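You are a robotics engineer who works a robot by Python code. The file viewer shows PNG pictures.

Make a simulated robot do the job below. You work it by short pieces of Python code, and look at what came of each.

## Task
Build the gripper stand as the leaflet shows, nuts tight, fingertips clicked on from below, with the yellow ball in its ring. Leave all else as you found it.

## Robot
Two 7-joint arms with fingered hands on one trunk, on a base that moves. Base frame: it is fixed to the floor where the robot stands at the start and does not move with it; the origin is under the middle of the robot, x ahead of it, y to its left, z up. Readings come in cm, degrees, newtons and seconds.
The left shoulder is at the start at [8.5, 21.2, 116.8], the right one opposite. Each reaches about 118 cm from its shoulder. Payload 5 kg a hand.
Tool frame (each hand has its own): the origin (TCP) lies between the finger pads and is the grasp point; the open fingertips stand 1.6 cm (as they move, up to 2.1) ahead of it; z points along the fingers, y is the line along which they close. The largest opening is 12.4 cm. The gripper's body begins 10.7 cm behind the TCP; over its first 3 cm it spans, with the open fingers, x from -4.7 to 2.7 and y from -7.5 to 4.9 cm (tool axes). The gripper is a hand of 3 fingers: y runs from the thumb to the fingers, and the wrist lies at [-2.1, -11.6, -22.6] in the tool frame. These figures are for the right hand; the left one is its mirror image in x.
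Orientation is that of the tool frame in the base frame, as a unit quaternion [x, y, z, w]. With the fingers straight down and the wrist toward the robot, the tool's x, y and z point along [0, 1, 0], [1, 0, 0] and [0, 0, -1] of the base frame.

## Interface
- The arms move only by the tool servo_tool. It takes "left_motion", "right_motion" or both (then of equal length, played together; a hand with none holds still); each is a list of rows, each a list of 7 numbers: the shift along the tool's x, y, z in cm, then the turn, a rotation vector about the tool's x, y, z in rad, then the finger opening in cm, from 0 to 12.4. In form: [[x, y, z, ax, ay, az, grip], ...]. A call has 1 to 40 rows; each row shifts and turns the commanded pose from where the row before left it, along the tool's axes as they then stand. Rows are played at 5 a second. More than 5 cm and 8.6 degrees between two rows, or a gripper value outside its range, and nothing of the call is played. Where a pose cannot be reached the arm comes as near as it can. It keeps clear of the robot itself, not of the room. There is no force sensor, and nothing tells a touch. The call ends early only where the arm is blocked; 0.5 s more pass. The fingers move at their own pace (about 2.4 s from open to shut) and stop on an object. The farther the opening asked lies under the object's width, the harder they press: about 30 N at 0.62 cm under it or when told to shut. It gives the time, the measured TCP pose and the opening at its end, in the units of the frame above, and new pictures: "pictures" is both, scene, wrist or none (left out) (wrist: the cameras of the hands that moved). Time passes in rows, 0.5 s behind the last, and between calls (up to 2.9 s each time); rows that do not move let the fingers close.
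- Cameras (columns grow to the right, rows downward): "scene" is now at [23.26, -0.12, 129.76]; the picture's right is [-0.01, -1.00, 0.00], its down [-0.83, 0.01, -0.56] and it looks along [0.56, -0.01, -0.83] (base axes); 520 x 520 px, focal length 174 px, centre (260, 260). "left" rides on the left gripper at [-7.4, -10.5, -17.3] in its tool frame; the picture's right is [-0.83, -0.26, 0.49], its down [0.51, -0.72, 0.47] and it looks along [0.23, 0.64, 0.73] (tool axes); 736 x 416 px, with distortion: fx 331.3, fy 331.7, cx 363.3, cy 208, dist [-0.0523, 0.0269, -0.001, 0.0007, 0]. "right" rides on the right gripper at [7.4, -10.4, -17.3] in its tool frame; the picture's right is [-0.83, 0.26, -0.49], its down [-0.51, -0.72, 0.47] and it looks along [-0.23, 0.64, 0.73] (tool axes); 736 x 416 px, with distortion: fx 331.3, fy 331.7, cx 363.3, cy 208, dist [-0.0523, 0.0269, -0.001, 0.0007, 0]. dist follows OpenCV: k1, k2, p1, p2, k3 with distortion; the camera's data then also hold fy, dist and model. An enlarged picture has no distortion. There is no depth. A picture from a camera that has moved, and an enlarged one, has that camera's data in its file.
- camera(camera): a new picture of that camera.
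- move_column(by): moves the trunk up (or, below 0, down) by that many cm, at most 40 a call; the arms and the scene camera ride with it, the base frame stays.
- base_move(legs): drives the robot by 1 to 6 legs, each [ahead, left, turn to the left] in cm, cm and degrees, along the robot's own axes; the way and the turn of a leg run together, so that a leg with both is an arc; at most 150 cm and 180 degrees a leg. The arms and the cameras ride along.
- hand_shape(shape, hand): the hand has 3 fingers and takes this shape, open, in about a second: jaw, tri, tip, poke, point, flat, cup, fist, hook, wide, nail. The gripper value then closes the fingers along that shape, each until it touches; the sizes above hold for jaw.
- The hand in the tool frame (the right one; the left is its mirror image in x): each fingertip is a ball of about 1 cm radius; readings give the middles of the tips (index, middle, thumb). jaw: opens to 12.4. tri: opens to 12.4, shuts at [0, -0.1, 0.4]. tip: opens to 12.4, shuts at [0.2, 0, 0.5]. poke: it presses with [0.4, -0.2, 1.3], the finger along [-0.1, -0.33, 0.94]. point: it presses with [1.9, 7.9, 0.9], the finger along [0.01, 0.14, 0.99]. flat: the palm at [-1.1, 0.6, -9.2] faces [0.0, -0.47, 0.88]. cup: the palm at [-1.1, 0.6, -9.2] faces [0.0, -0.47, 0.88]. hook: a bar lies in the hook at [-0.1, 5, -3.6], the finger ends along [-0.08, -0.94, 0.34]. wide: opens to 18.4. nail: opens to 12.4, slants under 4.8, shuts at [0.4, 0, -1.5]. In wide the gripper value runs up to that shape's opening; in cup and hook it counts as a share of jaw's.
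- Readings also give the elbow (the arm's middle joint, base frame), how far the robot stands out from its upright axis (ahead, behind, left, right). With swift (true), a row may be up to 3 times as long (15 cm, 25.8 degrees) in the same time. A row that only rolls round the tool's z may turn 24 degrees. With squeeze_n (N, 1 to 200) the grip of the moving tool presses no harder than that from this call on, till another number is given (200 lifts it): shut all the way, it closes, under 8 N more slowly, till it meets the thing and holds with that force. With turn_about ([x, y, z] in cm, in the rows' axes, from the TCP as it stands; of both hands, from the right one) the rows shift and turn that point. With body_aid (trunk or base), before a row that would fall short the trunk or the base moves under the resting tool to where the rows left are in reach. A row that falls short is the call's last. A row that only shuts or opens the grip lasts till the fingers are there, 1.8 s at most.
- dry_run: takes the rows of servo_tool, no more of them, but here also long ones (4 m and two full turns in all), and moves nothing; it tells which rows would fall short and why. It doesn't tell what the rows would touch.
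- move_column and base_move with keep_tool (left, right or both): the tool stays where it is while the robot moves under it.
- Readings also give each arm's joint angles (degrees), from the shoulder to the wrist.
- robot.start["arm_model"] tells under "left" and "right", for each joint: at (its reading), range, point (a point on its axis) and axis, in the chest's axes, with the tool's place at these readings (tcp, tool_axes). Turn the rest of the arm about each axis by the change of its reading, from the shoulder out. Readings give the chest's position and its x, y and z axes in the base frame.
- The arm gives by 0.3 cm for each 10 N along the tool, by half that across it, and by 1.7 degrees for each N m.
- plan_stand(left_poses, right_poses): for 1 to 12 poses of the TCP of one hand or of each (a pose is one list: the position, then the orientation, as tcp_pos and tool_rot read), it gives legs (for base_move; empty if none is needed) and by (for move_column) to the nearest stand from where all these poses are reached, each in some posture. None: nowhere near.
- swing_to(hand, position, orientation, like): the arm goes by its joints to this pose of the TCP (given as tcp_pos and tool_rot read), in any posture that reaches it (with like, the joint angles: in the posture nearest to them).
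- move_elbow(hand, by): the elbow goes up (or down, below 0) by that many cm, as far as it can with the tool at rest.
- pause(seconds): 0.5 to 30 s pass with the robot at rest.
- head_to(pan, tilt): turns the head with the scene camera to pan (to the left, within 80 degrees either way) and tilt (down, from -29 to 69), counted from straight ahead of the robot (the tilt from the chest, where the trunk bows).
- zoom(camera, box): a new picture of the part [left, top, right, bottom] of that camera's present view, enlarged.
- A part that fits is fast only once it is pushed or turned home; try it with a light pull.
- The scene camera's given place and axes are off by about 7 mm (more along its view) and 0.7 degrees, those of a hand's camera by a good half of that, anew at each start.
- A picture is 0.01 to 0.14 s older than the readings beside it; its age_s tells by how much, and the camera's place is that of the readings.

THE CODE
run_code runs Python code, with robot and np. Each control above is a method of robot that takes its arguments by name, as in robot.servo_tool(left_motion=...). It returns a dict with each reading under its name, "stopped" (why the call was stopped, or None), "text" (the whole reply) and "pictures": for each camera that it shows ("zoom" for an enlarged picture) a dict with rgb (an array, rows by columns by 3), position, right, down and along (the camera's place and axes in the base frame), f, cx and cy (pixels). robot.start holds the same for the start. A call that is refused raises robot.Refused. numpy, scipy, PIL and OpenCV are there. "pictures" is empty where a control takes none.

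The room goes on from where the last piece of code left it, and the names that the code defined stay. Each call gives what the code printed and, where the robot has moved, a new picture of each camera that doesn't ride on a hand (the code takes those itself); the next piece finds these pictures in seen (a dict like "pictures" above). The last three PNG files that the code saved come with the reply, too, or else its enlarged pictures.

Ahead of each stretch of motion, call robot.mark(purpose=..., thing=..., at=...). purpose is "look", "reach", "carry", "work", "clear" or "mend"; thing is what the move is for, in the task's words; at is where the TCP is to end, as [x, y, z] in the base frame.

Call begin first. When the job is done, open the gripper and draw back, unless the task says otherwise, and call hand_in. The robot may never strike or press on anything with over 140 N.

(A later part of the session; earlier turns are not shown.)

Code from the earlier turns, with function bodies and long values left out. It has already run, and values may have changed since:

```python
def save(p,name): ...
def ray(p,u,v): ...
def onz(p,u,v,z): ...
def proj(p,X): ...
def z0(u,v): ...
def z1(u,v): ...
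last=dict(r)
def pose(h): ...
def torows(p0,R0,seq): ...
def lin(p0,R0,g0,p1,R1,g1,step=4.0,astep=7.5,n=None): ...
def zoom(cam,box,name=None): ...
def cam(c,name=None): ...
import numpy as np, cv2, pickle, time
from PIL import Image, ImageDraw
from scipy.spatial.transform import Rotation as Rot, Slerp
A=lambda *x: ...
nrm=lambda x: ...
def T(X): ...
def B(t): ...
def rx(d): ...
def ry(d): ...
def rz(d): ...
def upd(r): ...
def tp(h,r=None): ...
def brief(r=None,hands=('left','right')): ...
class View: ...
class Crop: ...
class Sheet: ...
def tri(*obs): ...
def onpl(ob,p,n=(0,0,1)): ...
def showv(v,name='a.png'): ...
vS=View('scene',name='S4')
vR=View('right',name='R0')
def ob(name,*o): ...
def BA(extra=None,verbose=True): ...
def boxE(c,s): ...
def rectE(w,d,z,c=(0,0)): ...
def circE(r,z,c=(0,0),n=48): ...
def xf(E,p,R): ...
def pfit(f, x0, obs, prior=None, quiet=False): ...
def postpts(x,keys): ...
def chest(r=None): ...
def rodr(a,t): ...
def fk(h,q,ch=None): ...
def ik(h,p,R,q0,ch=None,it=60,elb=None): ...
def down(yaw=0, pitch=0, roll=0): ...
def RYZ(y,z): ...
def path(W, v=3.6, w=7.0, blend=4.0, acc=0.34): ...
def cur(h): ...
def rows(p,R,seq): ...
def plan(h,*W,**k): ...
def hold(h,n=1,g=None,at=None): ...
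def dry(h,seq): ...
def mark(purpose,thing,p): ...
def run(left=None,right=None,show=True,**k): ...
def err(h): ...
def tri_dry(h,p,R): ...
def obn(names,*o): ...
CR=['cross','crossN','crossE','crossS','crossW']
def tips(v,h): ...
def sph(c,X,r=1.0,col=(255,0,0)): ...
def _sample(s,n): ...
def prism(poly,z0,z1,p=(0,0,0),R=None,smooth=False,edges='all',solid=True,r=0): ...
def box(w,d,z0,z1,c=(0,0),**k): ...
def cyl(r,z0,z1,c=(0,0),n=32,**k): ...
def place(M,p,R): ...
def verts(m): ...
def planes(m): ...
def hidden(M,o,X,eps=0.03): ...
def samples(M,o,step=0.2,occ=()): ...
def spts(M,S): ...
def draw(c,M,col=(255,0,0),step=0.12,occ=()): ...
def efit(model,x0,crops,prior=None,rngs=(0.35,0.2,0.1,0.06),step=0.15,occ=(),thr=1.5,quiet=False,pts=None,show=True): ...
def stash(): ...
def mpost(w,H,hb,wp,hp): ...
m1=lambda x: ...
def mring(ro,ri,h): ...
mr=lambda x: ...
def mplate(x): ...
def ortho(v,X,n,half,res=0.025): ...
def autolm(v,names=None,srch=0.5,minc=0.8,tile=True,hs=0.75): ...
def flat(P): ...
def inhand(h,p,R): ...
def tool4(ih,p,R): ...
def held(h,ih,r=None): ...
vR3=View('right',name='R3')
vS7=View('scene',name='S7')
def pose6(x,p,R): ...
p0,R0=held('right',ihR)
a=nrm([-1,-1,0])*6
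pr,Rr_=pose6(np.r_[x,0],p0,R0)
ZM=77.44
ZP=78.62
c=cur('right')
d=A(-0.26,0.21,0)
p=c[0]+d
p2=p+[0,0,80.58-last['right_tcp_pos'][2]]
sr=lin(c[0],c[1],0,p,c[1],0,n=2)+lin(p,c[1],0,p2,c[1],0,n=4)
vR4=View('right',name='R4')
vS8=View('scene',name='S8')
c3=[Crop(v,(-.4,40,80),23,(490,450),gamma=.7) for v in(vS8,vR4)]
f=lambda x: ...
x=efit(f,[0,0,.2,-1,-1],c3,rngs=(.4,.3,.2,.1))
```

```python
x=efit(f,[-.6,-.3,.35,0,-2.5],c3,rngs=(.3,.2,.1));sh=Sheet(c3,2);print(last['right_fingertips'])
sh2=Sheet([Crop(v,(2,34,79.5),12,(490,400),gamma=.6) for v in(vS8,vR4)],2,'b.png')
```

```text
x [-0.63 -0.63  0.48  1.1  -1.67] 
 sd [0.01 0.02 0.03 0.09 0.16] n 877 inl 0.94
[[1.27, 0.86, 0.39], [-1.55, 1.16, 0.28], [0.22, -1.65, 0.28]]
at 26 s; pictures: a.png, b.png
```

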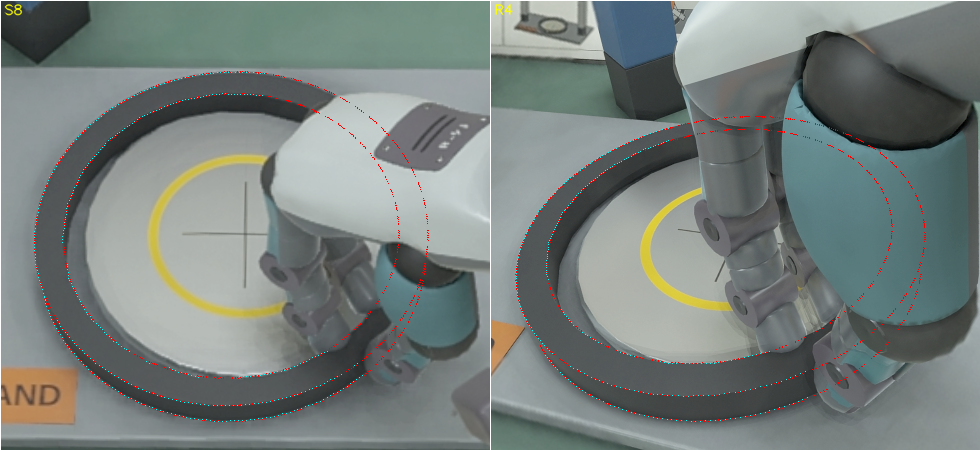

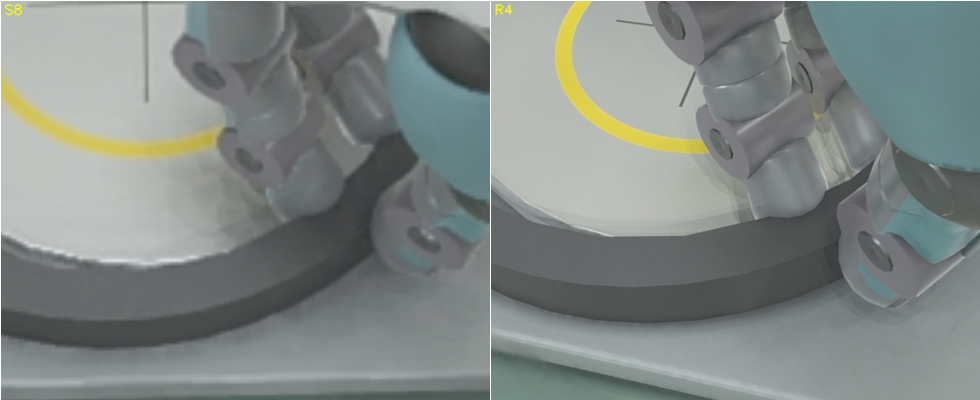

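```python
c=cur('right')
R1_=rz(-6.5)*c[1]
sr=lin(c[0],c[1],0,c[0]+[0.03,0.03,0.03],R1_,0,n=4)
mark('carry','ring',sr[-1][0]);run(right=sr)
def ringchk(x0,masks=True):
    global c3,sh
    a=View('right');b=View('scene');a.look((-.4,40,80),11,3);b.look((-.4,40,80),12)
    c3=[Crop(v,(-.4,40,80),23,(490,450),gamma=.7) for v in(b,a)]
    if masks: c3[0].mask=[(255,70,490,345),(355,300,490,420)];c3[1].mask=[(180,0,490,345),(315,300,490,420)]
    x=efit(f,x0,c3,rngs=(.4,.3,.2,.1));sh=Sheet(c3,2);return x
x=ringchk([0,0,.3,0,-1]);print(last['right_fingertips'])
```

```text
stopped: None | t 27.5 base [-12.75, -17.92, 53.9] trunk [-51.1, 5.2]
  right [ 4.87 33.82 80.61] y [-0.624, 0.781, 0.006] z [-0.005, 0.004, -1.0] w 0.73 jaw elb [43. -6. 92.] J [32, 29, -37, 118, 29, -71, 7]
   err right (array([-0.09, -0.24,  0.08]), array([0.05, 0.35, 0.23]))
x [ 0.06 -0.02  0.35 -1.82  0.04] 
 sd [0.02 0.02 0.04 0.12 0.22] n 814 inl 0.57
[[1.05, 0.89, 0.51], [-1.64, 1.18, 0.36], [0.18, -1.71, 0.32]]
at 28 s; pictures: scene, a.png
```

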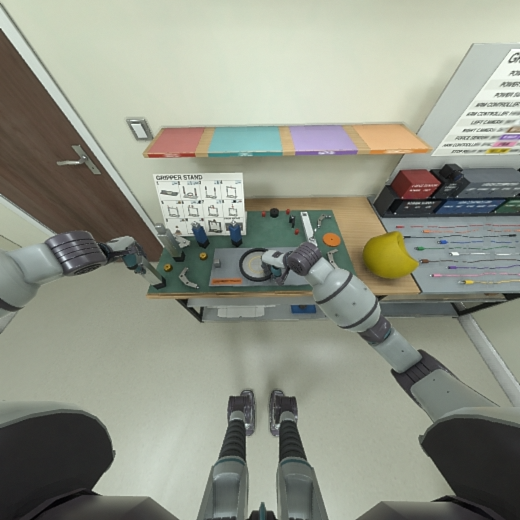

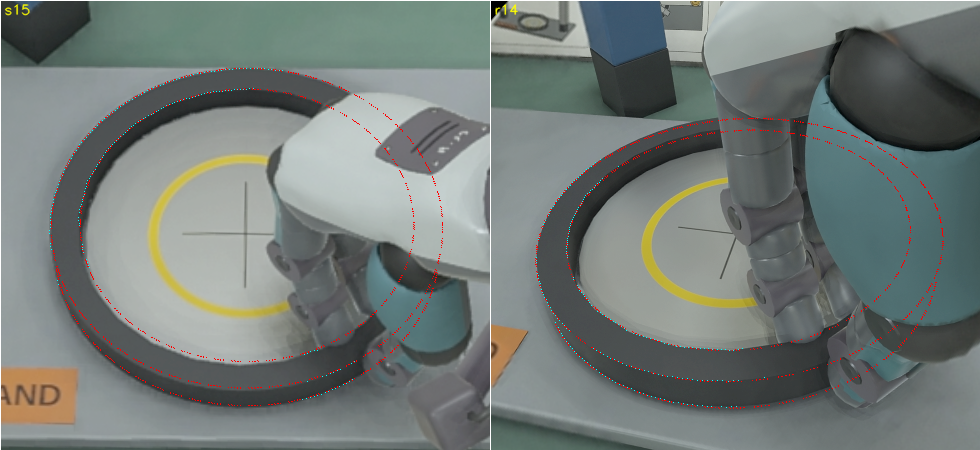

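```python
c=cur('right')
sr=hold('right',1,3.0)+lin(c[0],c[1],3.0,c[0]+[0,0,2.4],c[1],3.0,n=3)
mark('clear','ring',sr[-1][0]);run(right=sr)
x=ringchk([0,0,0,0,0]);print(last['right_fingertips'])
```

```text
stopped: None | t 29.7 base [-12.75, -17.92, 53.9] trunk [-51.1, 5.2]
  right [ 4.82 33.94 83.04] y [-0.623, 0.782, 0.006] z [-0.005, 0.004, -1.0] w 3.06 jaw elb [43. -4. 92.] J [33, 29, -36, 120, 30, -74, 8]
   err right (array([-0.14, -0.11,  0.11]), array([0.05, 0.35, 0.11]))
x [ 0.03 -0.   -0.09  0.17  0.01] 
 sd [0.02 0.02 0.04 0.11 0.2 ] n 838 inl 0.96
[[0.88, 2.36, 0.49], [-1.59, 2.46, 0.48], [0.0, -2.63, 0.28]]
at 30 s; pictures: scene, a.png
```

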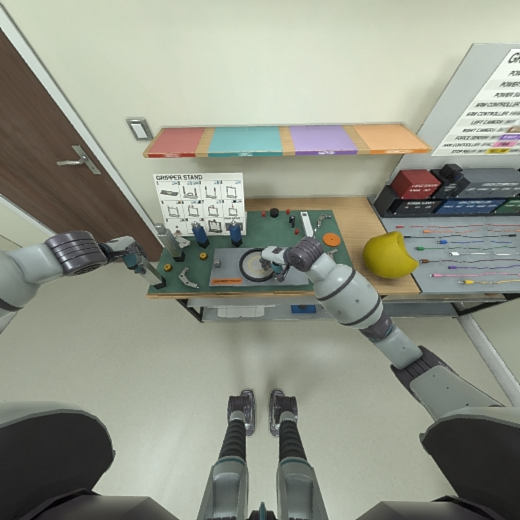

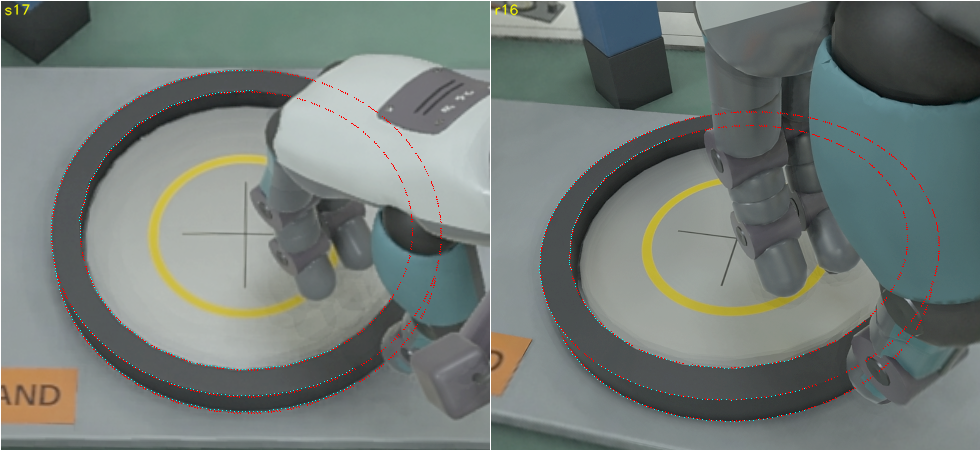

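```python
c=cur('right');pt,Rt=tp('right');ctr=A(-.36,40.03,0)
fm=pt+Rt.apply([-.35,2.41,0]);rad=np.linalg.norm((fm-ctr)[:2]);print(rad)
sh_=nrm(np.r_[(fm-ctr)[:2],0])*(8.38-rad)
p=c[0]+sh_;p2=A(p[0],p[1],81.05)
sr=plan('right',(p+[0,0,-.2],c[1],3.0,.4),(p2,c[1],3.0,.12),blend=.8)
mark('work','ring',p2);run(right=sr);print(last['right_fingertips'])
```

```text
5.609159870623332
stopped: None | t 31.3 base [-12.75, -17.92, 53.9] trunk [-51.1, 5.2]
  right [ 6.76 32.   81.5 ] y [-0.623, 0.782, 0.016] z [-0.013, 0.01, -1.0] w 3.11 jaw elb [45. -7. 92.] J [29, 32, -35, 121, 30, -71, 7]
   err right (array([-0.15, -0.09,  0.45]), array([0.44, 0.78, 0.11]))
[[0.9, 2.25, 0.53], [-1.59, 2.46, 0.48], [0.0, -2.63, 0.28]]
at 31 s; pictures: scene
```

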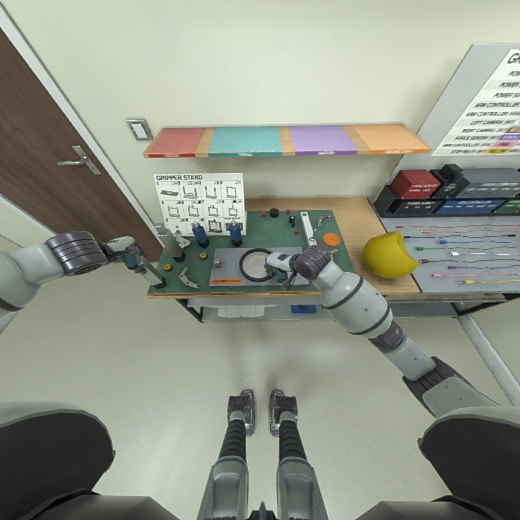

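```python
lib7=r'''
def campose(h,p,R):
    s=1 if h=='right' else -1
    c=A(7.4*s,-10.45,-17.3);M=np.array([[-.83,.26*s,-.49*s],[-.51*s,-.72,.47],[-.23*s,.64,.73]]).T
    return A(p)+R.apply(c),R*Rot.from_matrix(M)
def campx(h,p,R,X):
    o,Rc=campose(h,p,R);c=Rc.inv().apply(np.atleast_2d(X)-o);return np.c_[A(363,208)+331*c[:,:2]/c[:,2:],np.linalg.norm(c,axis=1)].round(0)
def pose6(x,p,R): return A(p)+x[:3],Rot.from_rotvec(np.radians(x[3:6]))*R
def inhand(h,p,R):
    a,Ra=tp(h);return (Ra.inv().apply(A(p)-a),Ra.inv()*R)
def tool4(ih,p,R):
    Rt=R*ih[1].inv();return A(p)-Rt.apply(ih[0]),Rt
def held(h,ih,r=None):
    a,Ra=tp(h,r);return a+Ra.apply(ih[0]),Ra*ih[1]
def rv(R): return np.degrees(R.as_rotvec()).round(2)
def raw(*vs,name='b.png'): Image.fromarray(np.vstack([v.p['rgb'] for v in vs])).save(name)
def handocc(v,hands=('left','right')):
    # rough solids of the hands, as read with view v
    M=[]
    for h in hands:
        p,R=tp(h,v.read);s=1 if h=='right' else -1;t=np.array(v.read[h+'_fingertips']);L=[]
        def cap(a,b,r):
            a=A(a);b=A(b);d=nrm(b-a);e=nrm(np.cross(d,[1,0,0.01]));L.append(cyl(r,-r,np.linalg.norm(b-a)+r*.3,n=8,p=a,R=Rot.from_matrix(np.array([np.cross(e,d),e,d]).T),edges=''))
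        for i in(0,1):
            k=A(t[i][0],t[i][1]*.75+1.6,-4.5);cap(t[i],k,1.35);cap(k,(t[i][0],3.2,-10),1.6)
        k=t[2]+[0,-1.6,-2.4];cap(t[2],k,1.5);k2=A(0,t[2][1]*.55-3,-6);cap(k,k2,1.7);cap(k2,(0,-4,-11),2.3)
        L.append(box(7.4,12.4,-14,-10,c=(-1*s,-1.3),edges=''))
        M+=place(L,p,R)
    return M
'''
open('lib7.py','w').write(lib7);exec(lib7)
pw,Rw=A(41,50,99),down(62,25)
print(campx('right',pw,Rw,[(18.7,40,78.6),(18.7,40,84),(18.7,40,95),(-.4,40,79.2)]),campose('right',pw,Rw)[0])
ihL=inhand('left',(-44.2,31.1,ZM),rz(21.4));print(ihL[0],rv(ihL[1]))
PEGR=A(18.66,40.08,ZP);PEGL=A(-19.4,39.98,ZP)
p,R=tool4(ihL,PEGR+[0,0,5.3],rz(.15));c=cur('left')
sl=plan('left',(c[0]+[0,0,9],c[1],0,.6),(p+[0,0,2.5],R,0),(p,R,0,.5),blend=4)
c=cur('right')
sr=plan('right',(c[0]+[2,0,12],c[1],4),(pw,Rw,6.5),blend=6)
dry('left',sl);dry('right',sr);print(campx('left',p,R,[(18.7,40,78.6),(18.7,40,84),(-.4,40,79.2)]))
```

```text
[[131. 232.  46.]
 [146. 197.  43.]
 [180. 110.  37.]
 [146. 143.  61.]] [ 52.34  35.59 110.26]
[ 0.12  0.09 15.76] [  0.15 179.76   0.14]
left 24 rows: every row is in reach
left fingertips at the last pose, as now bent (base frame): [[40.6, 23.3, 99.0], [38.7, 24.7, 99.1], [37.1, 19.6, 99.2]]
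right 16 rows: every row is in reach
right fingertips at the last pose, as now bent (base frame): [[60.4, 18.8, 99.5], [62.5, 20.1, 99.6], [63.2, 15.2, 97.6]]
[[453. 338.  40.]
 [437. 328.  35.]
 [313. 402.  47.]]
at 31 s; pictures: scene
```

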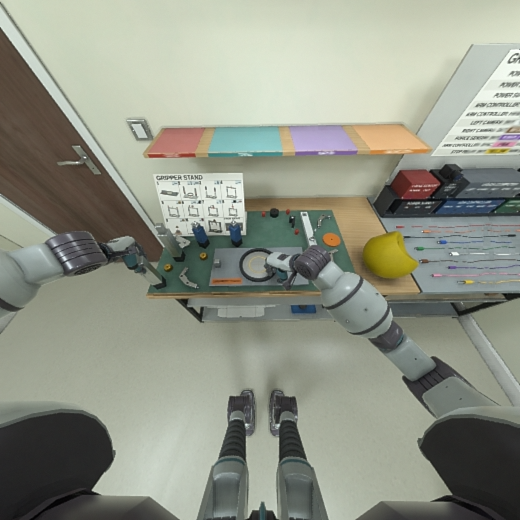

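```python
mark('carry','lower post',sl[-1][0]);run(left=sl,right=sr)
def views3(X,r=4,cams=('scene','left','right'),lm=True):
    out=[]
    for c in cams:
        v=View(c);v.look(X,r);out.append(v)
        if lm: autolm(v)
    return out
vs=views3([PEGR+[0,0,2],PEGR+[0,0,12],PEGR+[0,0,22]],3.5)
raw(*vs[1:])
BA(flat,False);print([v.d for v in vs],LM['cross'])
```

```text
stopped: None | t 36.7 base [-12.75, -17.92, 53.9] trunk [-51.1, 5.2]
  left [18.91 40.   99.57] y [-0.001, 1.0, 0.006] z [-0.008, 0.006, -1.0] w 2.9 jaw elb [-26.  25. 110.] J [79, 11, -74, 108, 26, -104, 79]
  right [40.86 50.17 98.98] y [-0.801, 0.424, 0.424] z [-0.374, 0.199, -0.906] w 6.33 jaw elb [ 56.   0. 104.] J [45, 46, -7, 82, 101, -76, -62]
   err left (array([ 0.07,  0.03, -0.11]), array([ 0.25,  0.23, -0.02]))
   err right (array([-0.14,  0.17, -0.02]), array([0.07, 0.03, 0.09]))
s18 F1a(0.02,0.00;0.99) F1b(0.05,-0.00;0.93) cross(-0.00,-0.01;0.96) crossE(0.00,-0.03;0.96) crossN(0.01,-0.01;0.95) crossS(0.01,-0.02;0.94) crossW(0.00,-0.02;0.95) nutB(0.07,0.00;0.91)
l19 F3a(0.05,-0.22;1.00) F3b(0.08,-0.23;0.99) cross(0.24,-0.27;0.97) crossE(0.23,-0.26;0.96) crossN(0.24,-0.28;0.99) lens(0.13,-0.21;0.99) matNE(0.04,-0.21;0.97)
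r20 F1a(-0.14,0.36;0.98) F1b(-0.10,0.35;0.85) crossS(-0.12,0.19;0.92) leafnutR(0.31,0.25;0.96) lens(0.02,0.17;0.96) spacerhole(-0.18,0.22;0.99)
cost 32.9 n 176
scene [-0.07 -1.36 -0.26  0.49 -0.72  0.06] +- [0.17 0.26 0.2  0.17 0.12 0.09]
left [-0.24 -0.29 -0.23  0.17 -0.22  0.16] +- [0.13 0.15 0.16 0.12 0.11 0.07]
right [-0.41  0.37 -0.39  0.02 -0.33  0.21] +- [0.13 0.11 0.16 0.09 0.1  0.07]
[array([ 0.  , -0.  , -0.01,  0.  , -0.01, -0.  ]), array([-0.03, -0.01,  0.01,  0.03, -0.06,  0.04]), array([-0.  ,  0.  , -0.01,  0.01, -0.07, -0.05])] [-0.48 40.02 79.3 ]
at 37 s; pictures: scene, b.png
```

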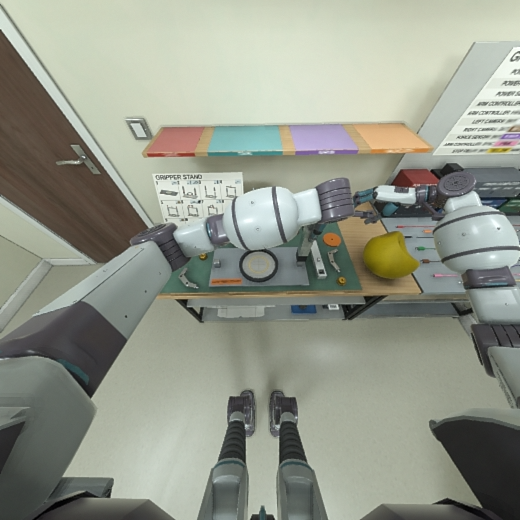

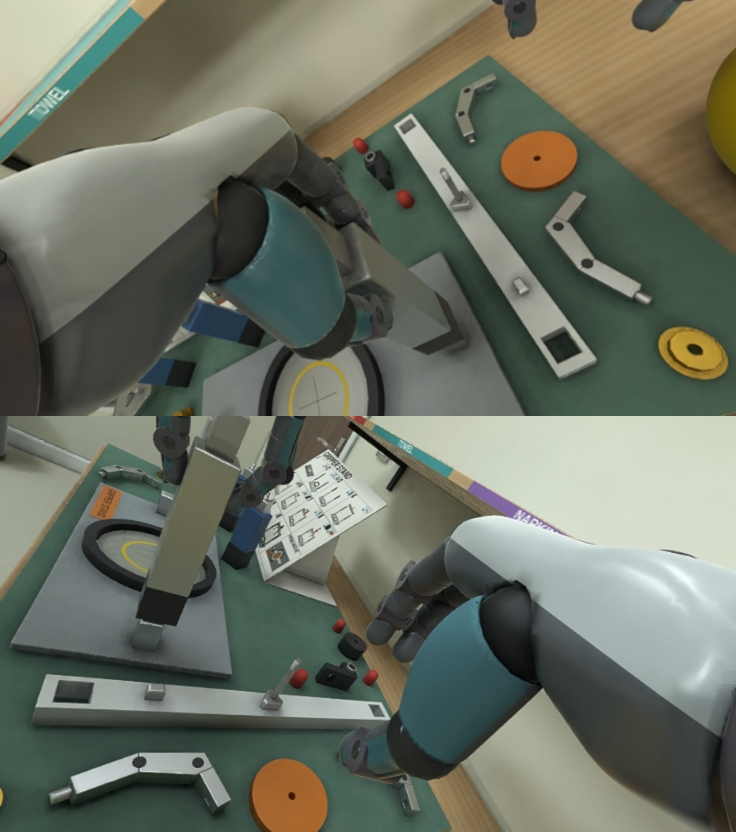

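```python
ZM=LM['matNE'][2];ZP=LM['plateNE'][2];print(ZM,ZP,LM['crossE']-LM['crossW'],LM['plateNE']-LM['plateNW'])
POST=mpost(3.89,18.9,4.25,2.4,3.93)
p0,R0=held('left',ihL);p0=p0+[0,0,.08]
fp=lambda x:place(POST,*pose6(x,p0,R0))
cr=[Crop(vs[0],(18.7,40,90),17,(330,560),gamma=.7),Crop(vs[1],(18.7,40,90),12,(330,560),gamma=.7),Crop(vs[2],(18.7,40,91),17,(330,560),gamma=.7)]
x=efit(fp,np.zeros(6),cr,occ=handocc(vs[0],['left']));pp,Rp=pose6(x,p0,R0);print('post',pp,rv(Rp))
def chbox(w,d,z0,z1,ch,c=(0,0)): return [box(w,d,z0,z1-ch,c=c,edges='bV'),box(w-2*ch,d-2*ch,z1-ch,z1,c=c,edges='')]
def mpl(x): return place([box(44,21,0,1.2,edges='T')]+chbox(2.4,2.4,1.2,5.2,.15,(19,0))+chbox(2.4,2.4,1.2,5.2,.15,(-19,0)),A(x[0],x[1],x[3]),rz(x[2]))
c2=[Crop(v,(16,40,80),w,(330,400),gamma=.7) for v,w in zip(vs,(16,16,24))]+[Crop(vS,(16,40,80),16,(330,400),gamma=.7),Crop(vS,(-17,40,80),16,(330,400),gamma=.7),Crop(vR,(16,42,80),16,(330,400),gamma=.7)]
xp=efit(mpl,[-.48,40.02,.15,ZM],c2,occ=fp(x),rngs=(.2,.1,.06))
sh=Sheet(cr,3);sh2=Sheet(c2,3,'b.png')
```

```text
77.47831283509497 78.68352300477294 [6.   0.01 0.01] [43.97  0.13  0.  ]
x [-0.25  0.06 -0.16  0.67  0.52  0.5 ] 
 sd [0.01 0.01 0.02 0.06 0.11 0.22] n 707 inl 0.88
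post [18.41 40.23 83.73] [0.92 0.75 0.63]
x [-0.48 39.99  0.14 77.45] 
 sd [0.01 0.01 0.02 0.01] n 1454 inl 0.88
at 37 s; pictures: a.png, b.png
```

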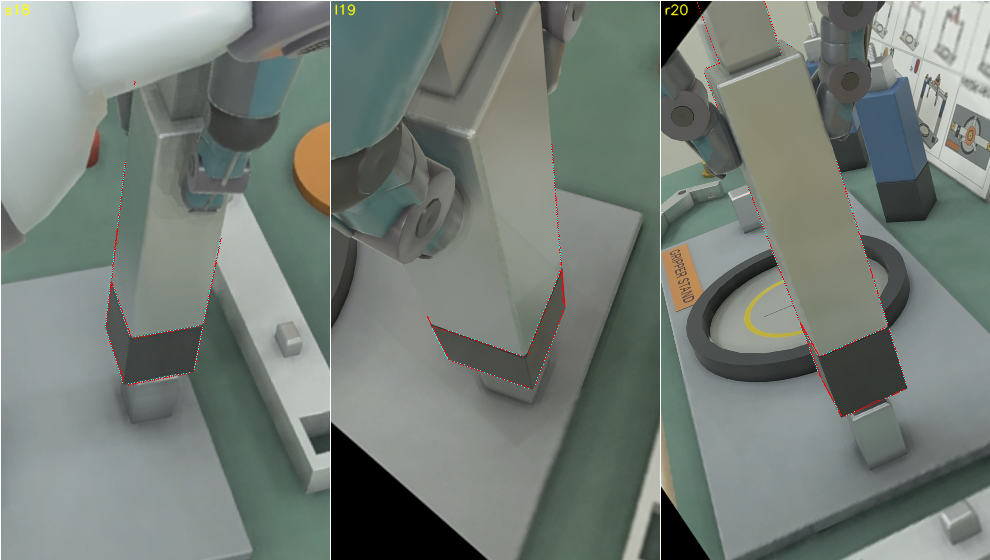

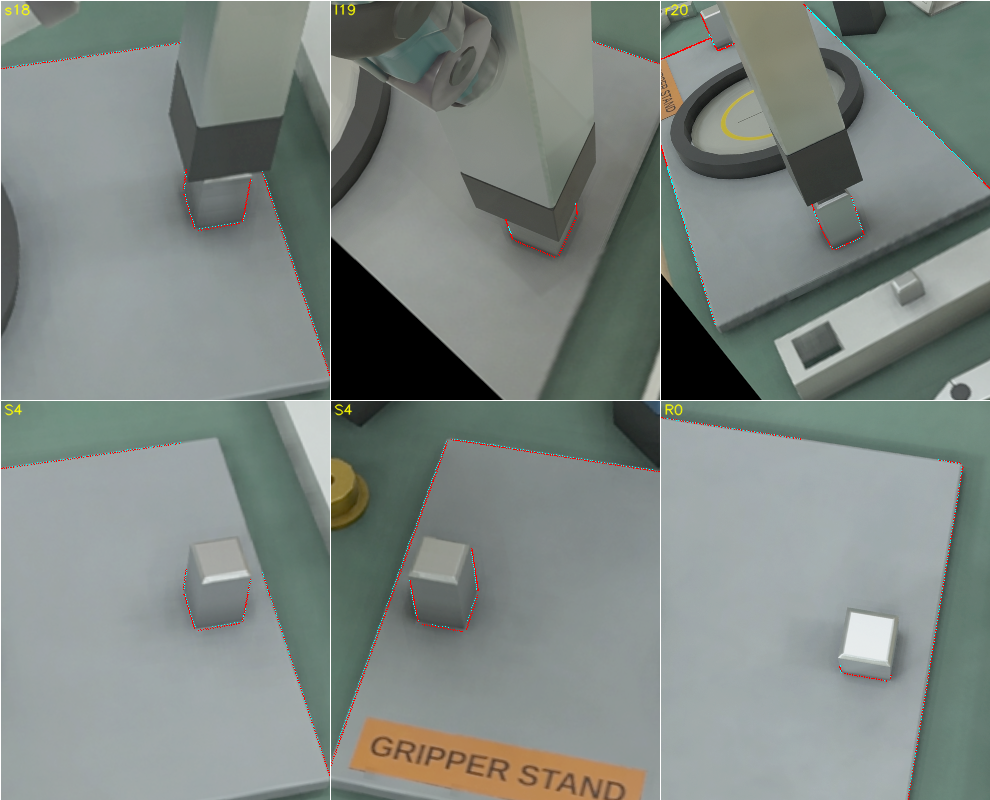

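```python
lib8=r'''
def aim(h,ih,p,R,comp=True):
    # commanded tool pose that brings the held part to (p,R), allowing for the arm's present lag
    a,Ra=tool4(ih,p,R)
    if comp and h in CMD:
        m,Rm=tp(h);a=a-(m-CMD[h][0]);Ra=(Rm*CMD[h][1].inv()).inv()*Ra
    return a,Ra
def to(h,*W,g=None):
    # W: (p,R,rows) straight pieces
    c=cur(h);p,R,g0=c;g=g0 if g is None else g;out=[]
    for q,Rq,n in W:
        out+=lin(p,R,g,A(q),Rq,g,n=n);p,R=A(q),Rq
    return out
def where(h,ih):
    p,R=held(h,ih);print('   part',p,rv(R))
def views3(X,r=4,cams=('scene','left','right'),lm=True):
    out=[]
    for c in cams:
        v=View(c);v.look(X,r);out.append(v)
        if lm: autolm(v)
    return out
def chbox(w,d,z0,z1,ch,c=(0,0)): return [box(w,d,z0,z1-ch,c=c,edges='bV'),box(w-2*ch,d-2*ch,z1-ch,z1,c=c,edges='')]
'''
open('lib8.py','w').write(lib8);exec(lib8)
ZM=77.46;ZP=78.66;YAW=rz(.14);CTR=A(-.48,40.0,ZP)
PEGR=CTR+YAW.apply([19,0,0]);PEGL=CTR+YAW.apply([-19,0,0])
ihL=inhand('left',pp,Rp);print(ihL[0],rv(ihL[1]))
a,Ra=aim('left',ihL,PEGR+[0,0,4.7],YAW)
sl=to('left',(a,Ra,2),(a-[0,0,1.6],Ra,4))
mark('carry','lower post',sl[-1][0]);run(left=sl);where('left',ihL);print(last['left_fingertips'])
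```

```text
[ 0.37  0.15 15.84] [  -0.94 -179.71    0.91]
stopped: None | t 38.3 base [-12.75, -17.92, 53.9] trunk [-51.1, 5.2]
  left [18.8  40.24 97.74] y [0.008, 1.0, -0.01] z [0.007, -0.01, -1.0] w 2.67 jaw elb [-26.  25. 109.] J [78, 12, -74, 107, 26, -102, 79]
   err left (array([0.06, 0.2 , 0.03]), array([0.24, 0.08, 0.  ]))
   part [18.55 40.22 81.9 ] [-0.   -0.14  0.16]
[[-0.9, 2.18, 0.5], [1.59, 2.24, 0.41], [0.06, -2.58, 0.31]]
at 38 s; pictures: scene
```

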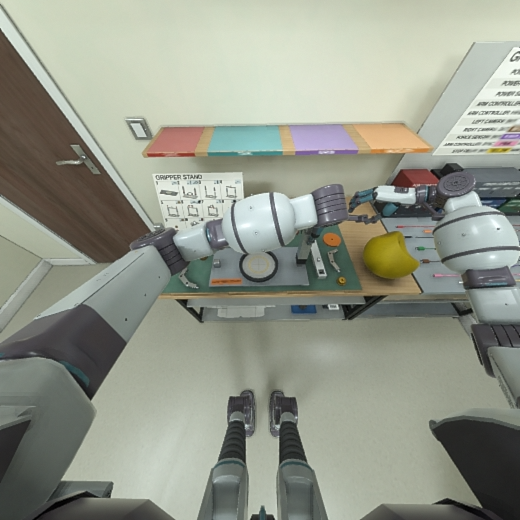

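```python
vs=views3([PEGR+[0,0,4],PEGR+[0,0,12],PEGR+[0,0,20]],3.5,lm=False)
p0,R0=held('left',ihL)
cr=[Crop(vs[0],(18.7,40,90),17,(330,560),gamma=.7),Crop(vs[1],(18.7,40,90),12,(330,560),gamma=.7),Crop(vs[2],(18.7,40,92),17,(330,560),gamma=.7)]
x=efit(fp,np.zeros(6),cr,occ=handocc(vs[0],['left']));pp,Rp=pose6(x,p0,R0);print('post',pp,rv(Rp))
sph(cr[2],tips(vs[2],'left'),col=(255,255,0))
sh=Sheet(cr,3);sh2=Sheet([sph(Crop(vs[2],(18.7,40,99),16,(700,600),gamma=.7),tips(vs[2],'left'))],1,'b.png')
```

```text
x [ 0.02 -0.15 -0.1  -0.18 -0.19 -0.19] 
 sd [0.01 0.01 0.02 0.05 0.1  0.21] n 761 inl 0.75
post [18.58 40.07 81.8 ] [-0.18 -0.33 -0.02]
at 38 s; pictures: a.png, b.png
```

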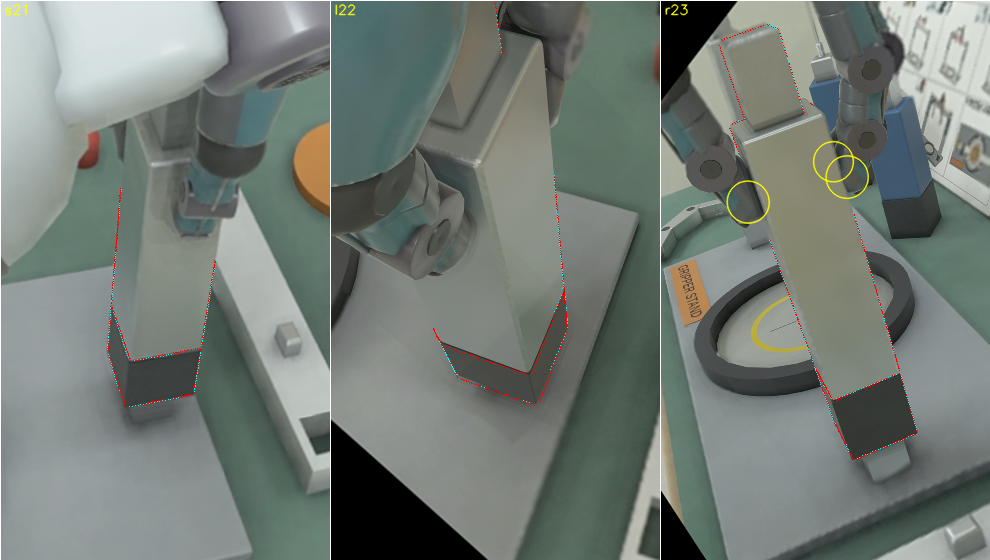

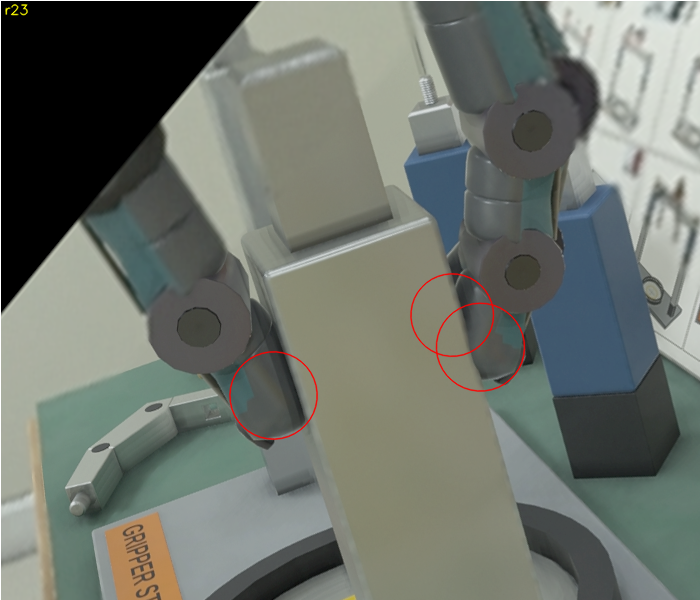

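```python
ihL=inhand('left',pp,Rp);c=cur('left');d=pp[2]-ZP
sl=to('left',(c[0]+[0,-.08,-d+.3],c[1],4),(c[0]+[0,-.08,-d-.55],c[1],4))
mark('work','lower post',sl[-1][0]);run(left=sl);where('left',ihL)
def postchk(P,model,h='left',cams=('scene','left','right'),zs=(2,10,18),w=(17,12,17),x0=None):
    global vs,cr,sh
    vs=views3([P+[0,0,z] for z in zs],3.5,cams,lm=False)
    cr=[Crop(v,P+[0,0,np.mean(zs)],ww,(330,560),gamma=.7) for v,ww in zip(vs,w)]
    x=efit(lambda x:place(model,*pose6(x,P,YAW)),np.zeros(6) if x0 is None else x0,cr,occ=handocc(vs[0],[h]));sh=Sheet(cr,3);return x
x=postchk(PEGR,POST)
```

```text
stopped: None | t 40.3 base [-12.75, -17.92, 53.9] trunk [-51.1, 5.2]
  left [18.79 40.1  94.61] y [0.008, 1.0, -0.006] z [0.008, -0.006, -1.0] w 2.67 jaw elb [-27.  24. 108.] J [76, 12, -76, 106, 24, -99, 79]
   err left (array([0.05, 0.15, 0.59]), array([0.5 , 0.04, 0.  ]))
   part [18.57 40.01 78.67] [ 0.07 -0.37 -0.02]
x [ 0.04 -0.01  0.12  0.22  0.01 -1.23] 
 sd [0.01 0.01 0.02 0.05 0.08 0.29] n 781 inl 0.66
at 40 s; pictures: scene, a.png
```

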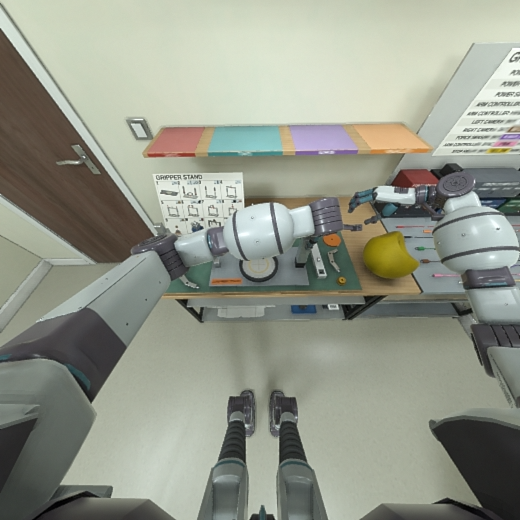

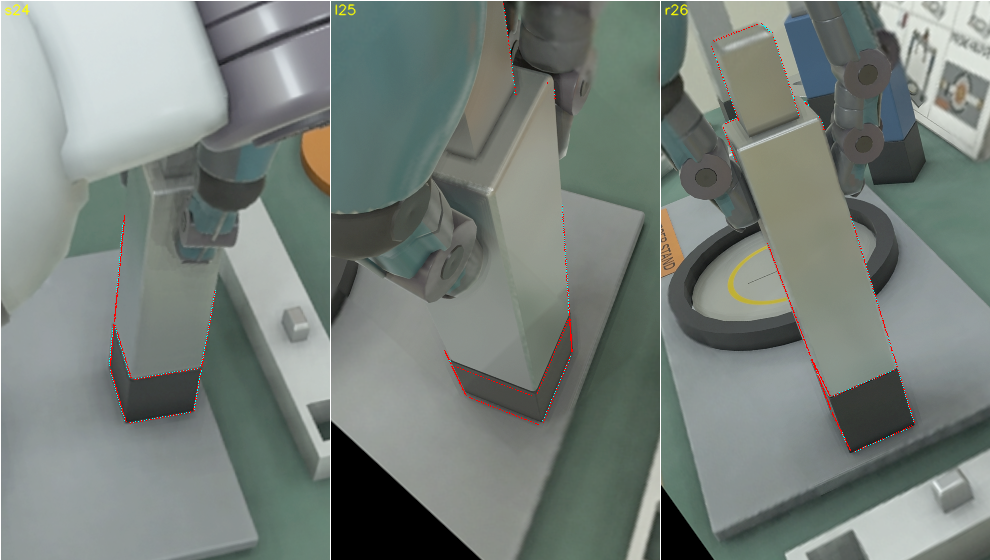

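```python
x=efit(lambda x:place(POST,*pose6(x,PEGR,YAW)),np.zeros(6),[cr[0],cr[2]],occ=handocc(vs[0],['left']))
vsA=vs
c=cur('left');z_seat=last['left_tcp_pos'][2]
sl=to('left',(c[0]+[0,0,.9],c[1],3))
mark('work','lower post',sl[-1][0]);run(left=sl);where('left',ihL)
v=View('right');v.look(PEGR+[0,0,2],4,6)
sh=Sheet([Crop(w,PEGR+[1,0,1],12,(490,400),gamma=.7) for w in(vsA[2],v)],2)
```

```text
x [ 0.02 -0.06  0.11  0.09 -0.   -0.11] 
 sd [0.02 0.01 0.02 0.06 0.17 0.23] n 564 inl 0.83
stopped: None | t 41.1 base [-12.75, -17.92, 53.9] trunk [-51.1, 5.2]
  left [18.79 40.18 94.7 ] y [0.01, 1.0, -0.011] z [0.005, -0.011, -1.0] w 2.69 jaw elb [-27.  24. 108.] J [76, 12, -75, 106, 24, -99, 79]
   err left (array([ 0.05,  0.22, -0.22]), array([ 0.21,  0.19, -0.11]))
   part [18.53 40.   78.76] [-0.22 -0.22 -0.13]
at 41 s; pictures: scene, a.png
```

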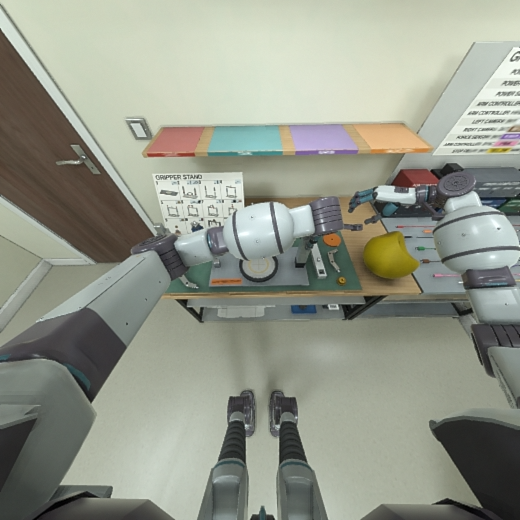

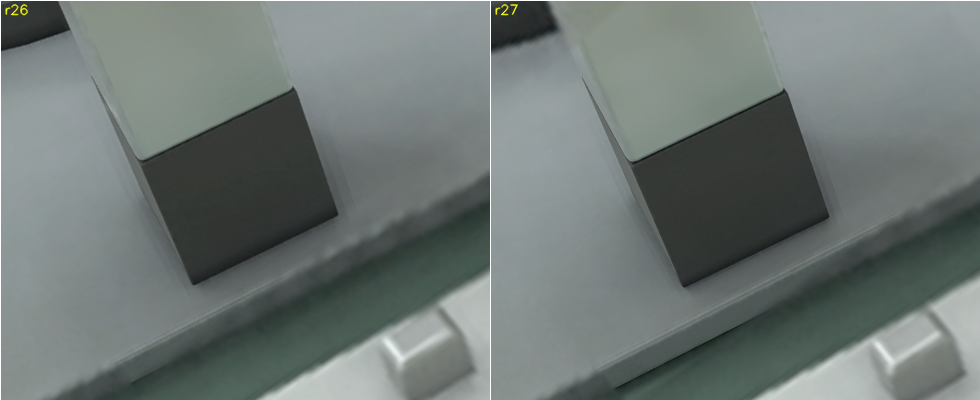

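```python
c=cur('left')
sl=to('left',(c[0]+[0,0,.3],c[1],2))
run(left=sl);where('left',ihL)
v2=View('right');v2.look(PEGR+[0,0,2],6,5)
sh=Sheet([Crop(w,PEGR+[1,0,1],12,(490,400),gamma=.7) for w in(v,v2)],2)
```

```text
stopped: None | t 41.7 base [-12.75, -17.92, 53.9] trunk [-51.1, 5.2]
  left [18.83 40.2  94.92] y [0.01, 1.0, -0.01] z [0.007, -0.01, -1.0] w 2.68 jaw elb [-27.  24. 108.] J [76, 12, -75, 106, 24, -100, 79]
   err left (array([ 0.09,  0.24, -0.3 ]), array([ 0.24,  0.08, -0.11]))
   part [18.6  40.03 78.98] [-0.18 -0.33 -0.13]
at 42 s; pictures: scene, a.png
```

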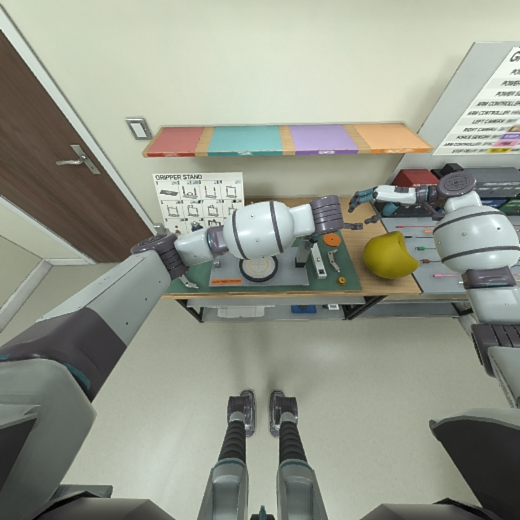

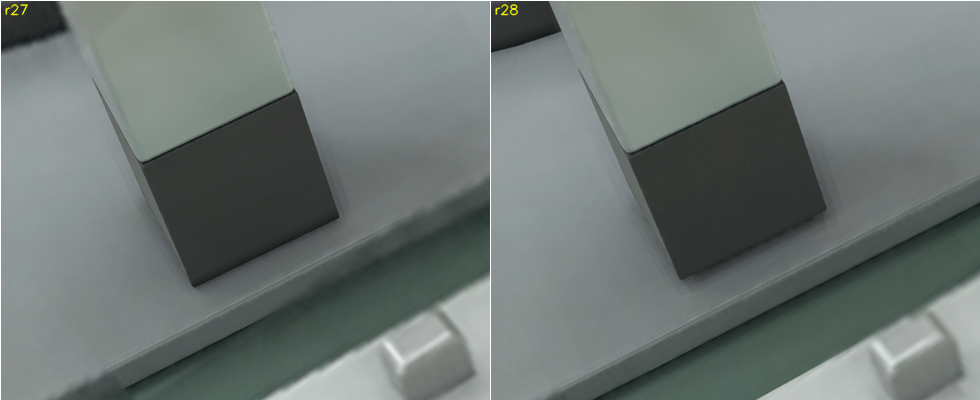

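```python
c=cur('left');zc=c[0][2]
sl=to('left',(A(c[0][0],c[0][1],94.4),c[1],2),(A(c[0][0],c[0][1],93.3),c[1],4))
mark('work','lower post',sl[-1][0]);run(left=sl,squeeze_n=60);where('left',ihL);print(last['left_fingertips'])
v3=View('right');v3.look(PEGR+[0,0,2],6,5)
sh=Sheet([Crop(w,PEGR+[1,0,1],12,(490,400),gamma=.7) for w in(v,v3)],2)
```

```text
stopped: None | t 43.3 base [-12.75, -17.92, 53.9] trunk [-51.1, 5.2]
  left [18.82 40.05 94.53] y [0.01, 1.0, -0.003] z [0.011, -0.003, -1.0] w 2.72 jaw elb [-27.  23. 108.] J [76, 12, -76, 106, 24, -99, 79]
   err left (array([0.07, 0.1 , 1.23]), array([ 0.67, -0.14, -0.1 ]))
   part [18.65 40.01 78.59] [ 0.25 -0.56 -0.13]
[[-0.9, 2.18, 0.5], [1.59, 2.24, 0.41], [0.08, -2.57, 0.35]]
at 43 s; pictures: scene, a.png
```

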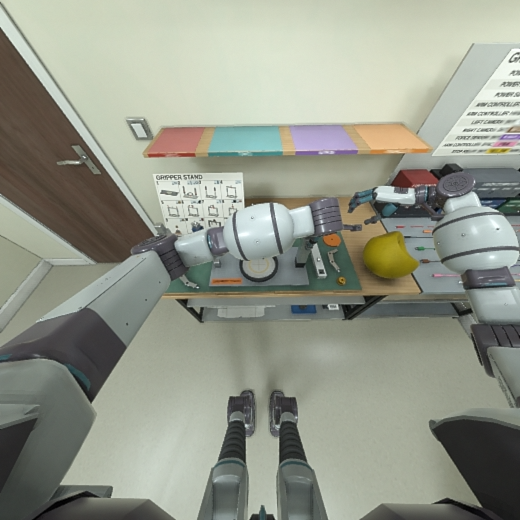

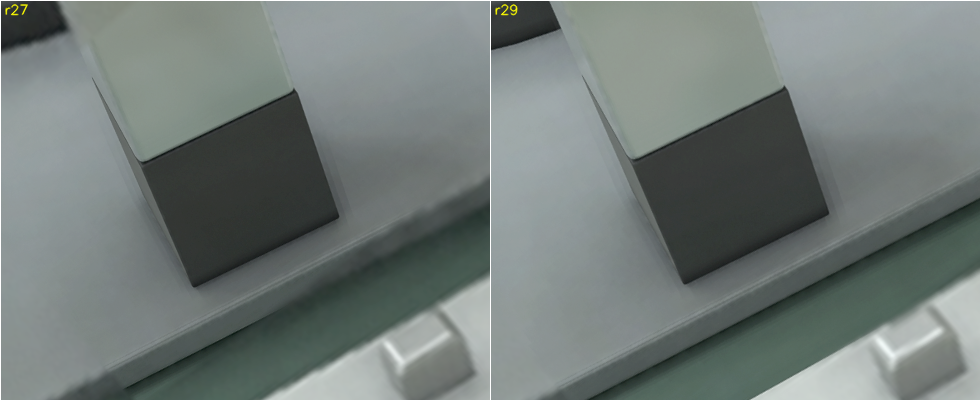

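```python
c=cur('left')
sl=to('left',(A(c[0][0],c[0][1],95.3),c[1],5))
run(left=sl);where('left',ihL)
v4=View('right');v4.look(PEGR+[0,0,2],6,5)
sh=Sheet([Crop(w,PEGR+[1,0,1],12,(490,400),gamma=.7) for w in(v3,v4)],2)
```

```text
stopped: None | t 44.8 base [-12.75, -17.92, 53.9] trunk [-51.1, 5.2]
  left [18.71 40.07 95.27] y [0.01, 1.0, -0.008] z [0.009, -0.008, -1.0] w 2.67 jaw elb [-27.  23. 108.] J [76, 12, -75, 106, 24, -100, 79]
   err left (array([-0.03,  0.12, -0.03]), array([ 0.39,  0.01, -0.11]))
   part [18.5  39.95 79.33] [-0.04 -0.4  -0.13]
at 45 s; pictures: scene, a.png
```

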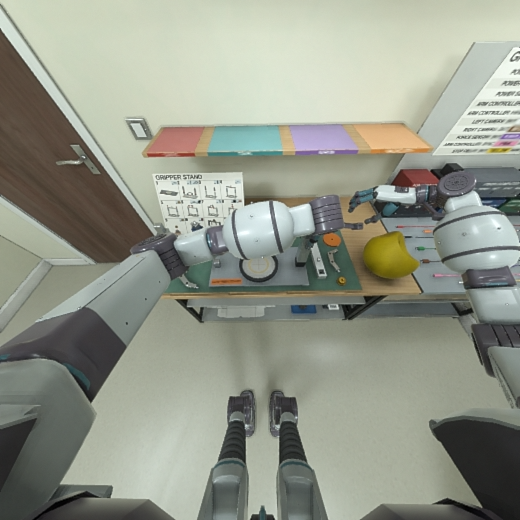

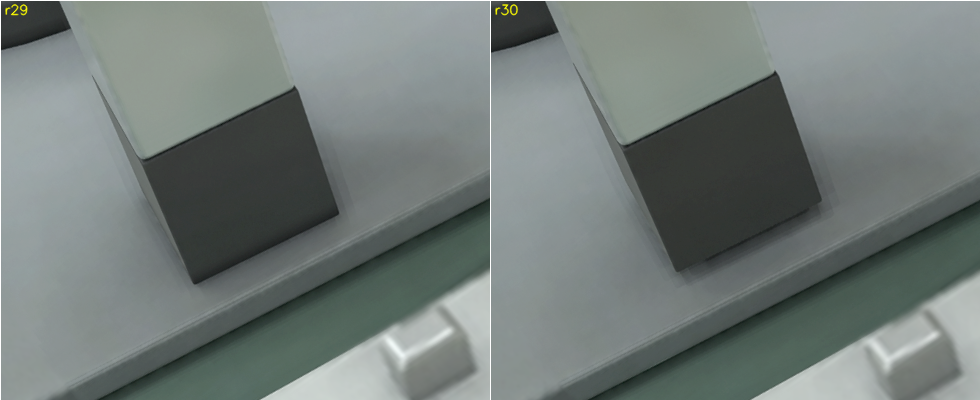

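```python
c=cur('left');b=A(c[0][0]+.03,c[0][1]-.06,0);zs=94.62
P=lambda z:b+[0,0,z]
sl=plan('left',(P(zs+4.7),c[1],0,.4))
sl+=path([sl[-1],(P(zs+.8),c[1],0,.3)])
mark('work','lower post',P(zs));run(left=sl)
for dz in(.45,.15,-.15,-.8):
    run(left=to('left',(P(zs+dz),c[1],1 if dz>-.5 else 2)),show=False);print(dz,round(tp('left')[0][2]-zs,2),err('left'))
```

```text
stopped: None | t 47.1 base [-12.75, -17.92, 53.9] trunk [-51.1, 5.2]
  left [18.85 39.84 96.6 ] y [0.008, 1.0, -0.008] z [0.013, -0.008, -1.0] w 2.83 jaw elb [-26.  24. 109.] J [77, 12, -75, 107, 25, -100, 79]
   err left (array([ 0.08, -0.05,  1.18]), array([ 0.35, -0.24,  0.  ]))
0.45 1.96 (array([0.1 , 0.  , 1.51]), array([ 0.35, -0.24,  0.  ]))
0.15 1.94 (array([ 0.12, -0.01,  1.79]), array([ 0.27, -0.39,  0.  ]))
-0.15 0.94 (array([0.2 , 0.08, 1.09]), array([ 0.35, -0.25, -0.1 ]))
-0.8 0.98 (array([ 0.17, -0.1 ,  1.78]), array([ 0.49, -0.32,  0.01]))
at 49 s; pictures: scene
```

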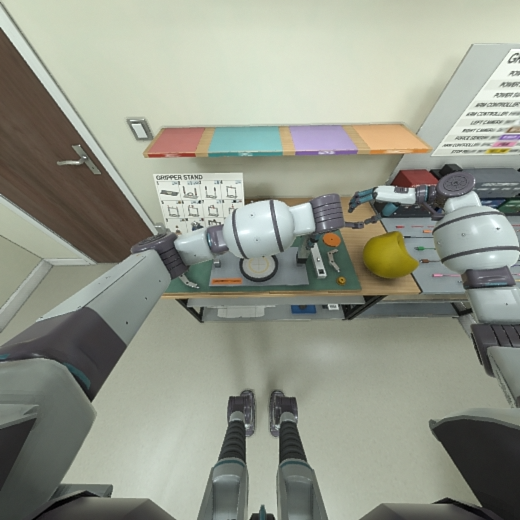

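```python
x=postchk(PEGR,POST,zs=(4,12,20),x0=[0,-.2,3.9,0,0,0]);print(last['left_fingertips'])
sh2=Sheet([Crop(w,PEGR+[0,0,3],12,(490,400),gamma=.7) for w in(vs[0],vs[2])],2,'b.png')
```

```text
x [ 0.05 -0.3   4.09  1.19  0.1  -1.12] 
 sd [0.01 0.01 0.02 0.05 0.08 0.23] n 678 inl 0.8
[[-0.9, 2.18, 0.5], [1.59, 2.24, 0.41], [0.12, -3.06, 0.48]]
at 49 s; pictures: a.png, b.png
```

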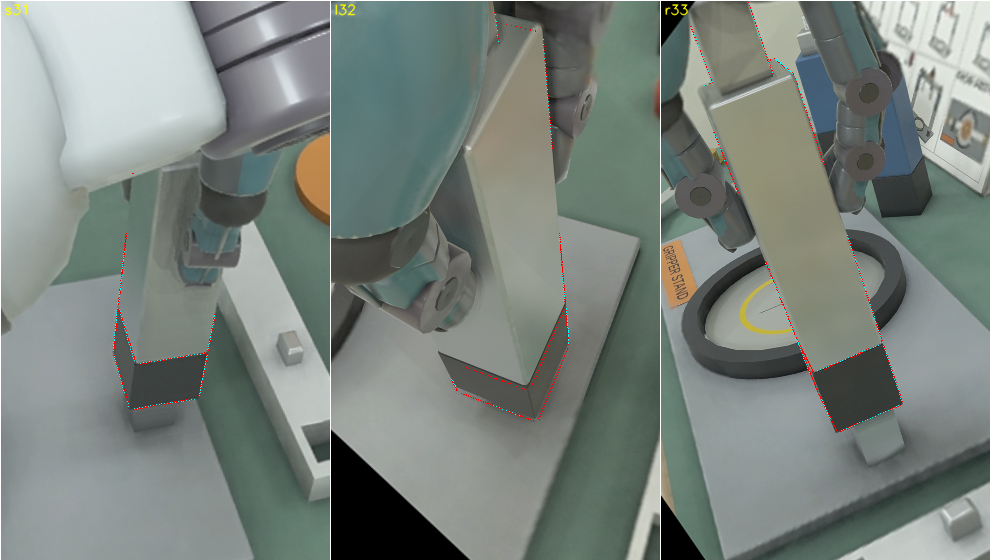

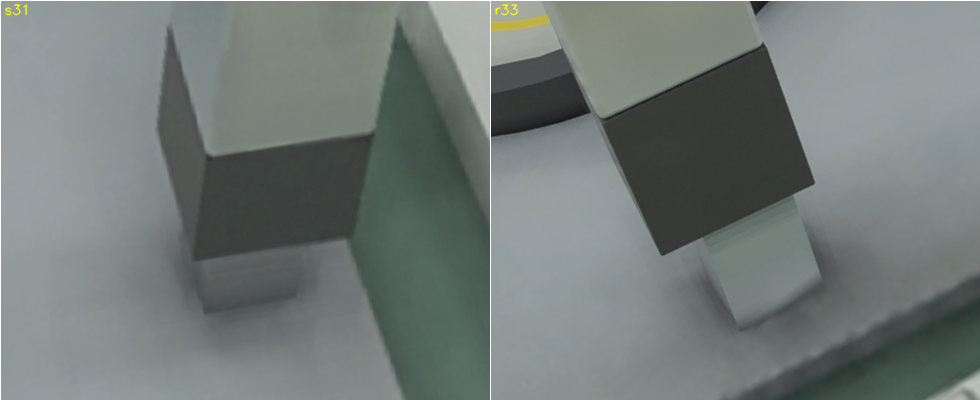

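```python
c=cur('left')
sl=to('left',(A(c[0][0],c[0][1]+.15,96.3),c[1],5))
mark('mend','lower post',sl[-1][0]);run(left=sl)
x=postchk(PEGR,POST,zs=(4,12,20),x0=[0,-.1,4.6,1,0,0]);print(last['left_fingertips'])
autolm(vs[0],CR);autolm(vs[2],CR+['lens','spacerhole'])
```

```text
stopped: None | t 51.5 base [-12.75, -17.92, 53.9] trunk [-51.1, 5.2]
  left [18.75 40.15 96.18] y [0.008, 1.0, -0.015] z [0.007, -0.015, -1.0] w 2.81 jaw elb [-26.  24. 109.] J [77, 12, -75, 106, 25, -100, 79]
   err left (array([-0.02,  0.11, -0.12]), array([-0.01,  0.12, -0.  ]))
x [-0.01 -0.26  4.38 -0.52 -0.34 -0.63] 
 sd [0.02 0.01 0.02 0.06 0.1  0.22] n 673 inl 0.71
[[-0.92, 2.31, 0.59], [1.62, 2.41, 0.46], [0.12, -3.06, 0.48]]
s34 cross(-0.02,-0.01;0.95) crossN(-0.01,-0.01;0.97) crossE(-0.02,-0.02;0.96) crossS(-0.01,-0.01;0.93) crossW(-0.01,-0.00;0.97)
r36 crossS(0.18,0.05;0.98) lens(0.12,-0.06;0.96) spacerhole(0.14,-0.11;0.99)
at 52 s; pictures: scene, a.png
```

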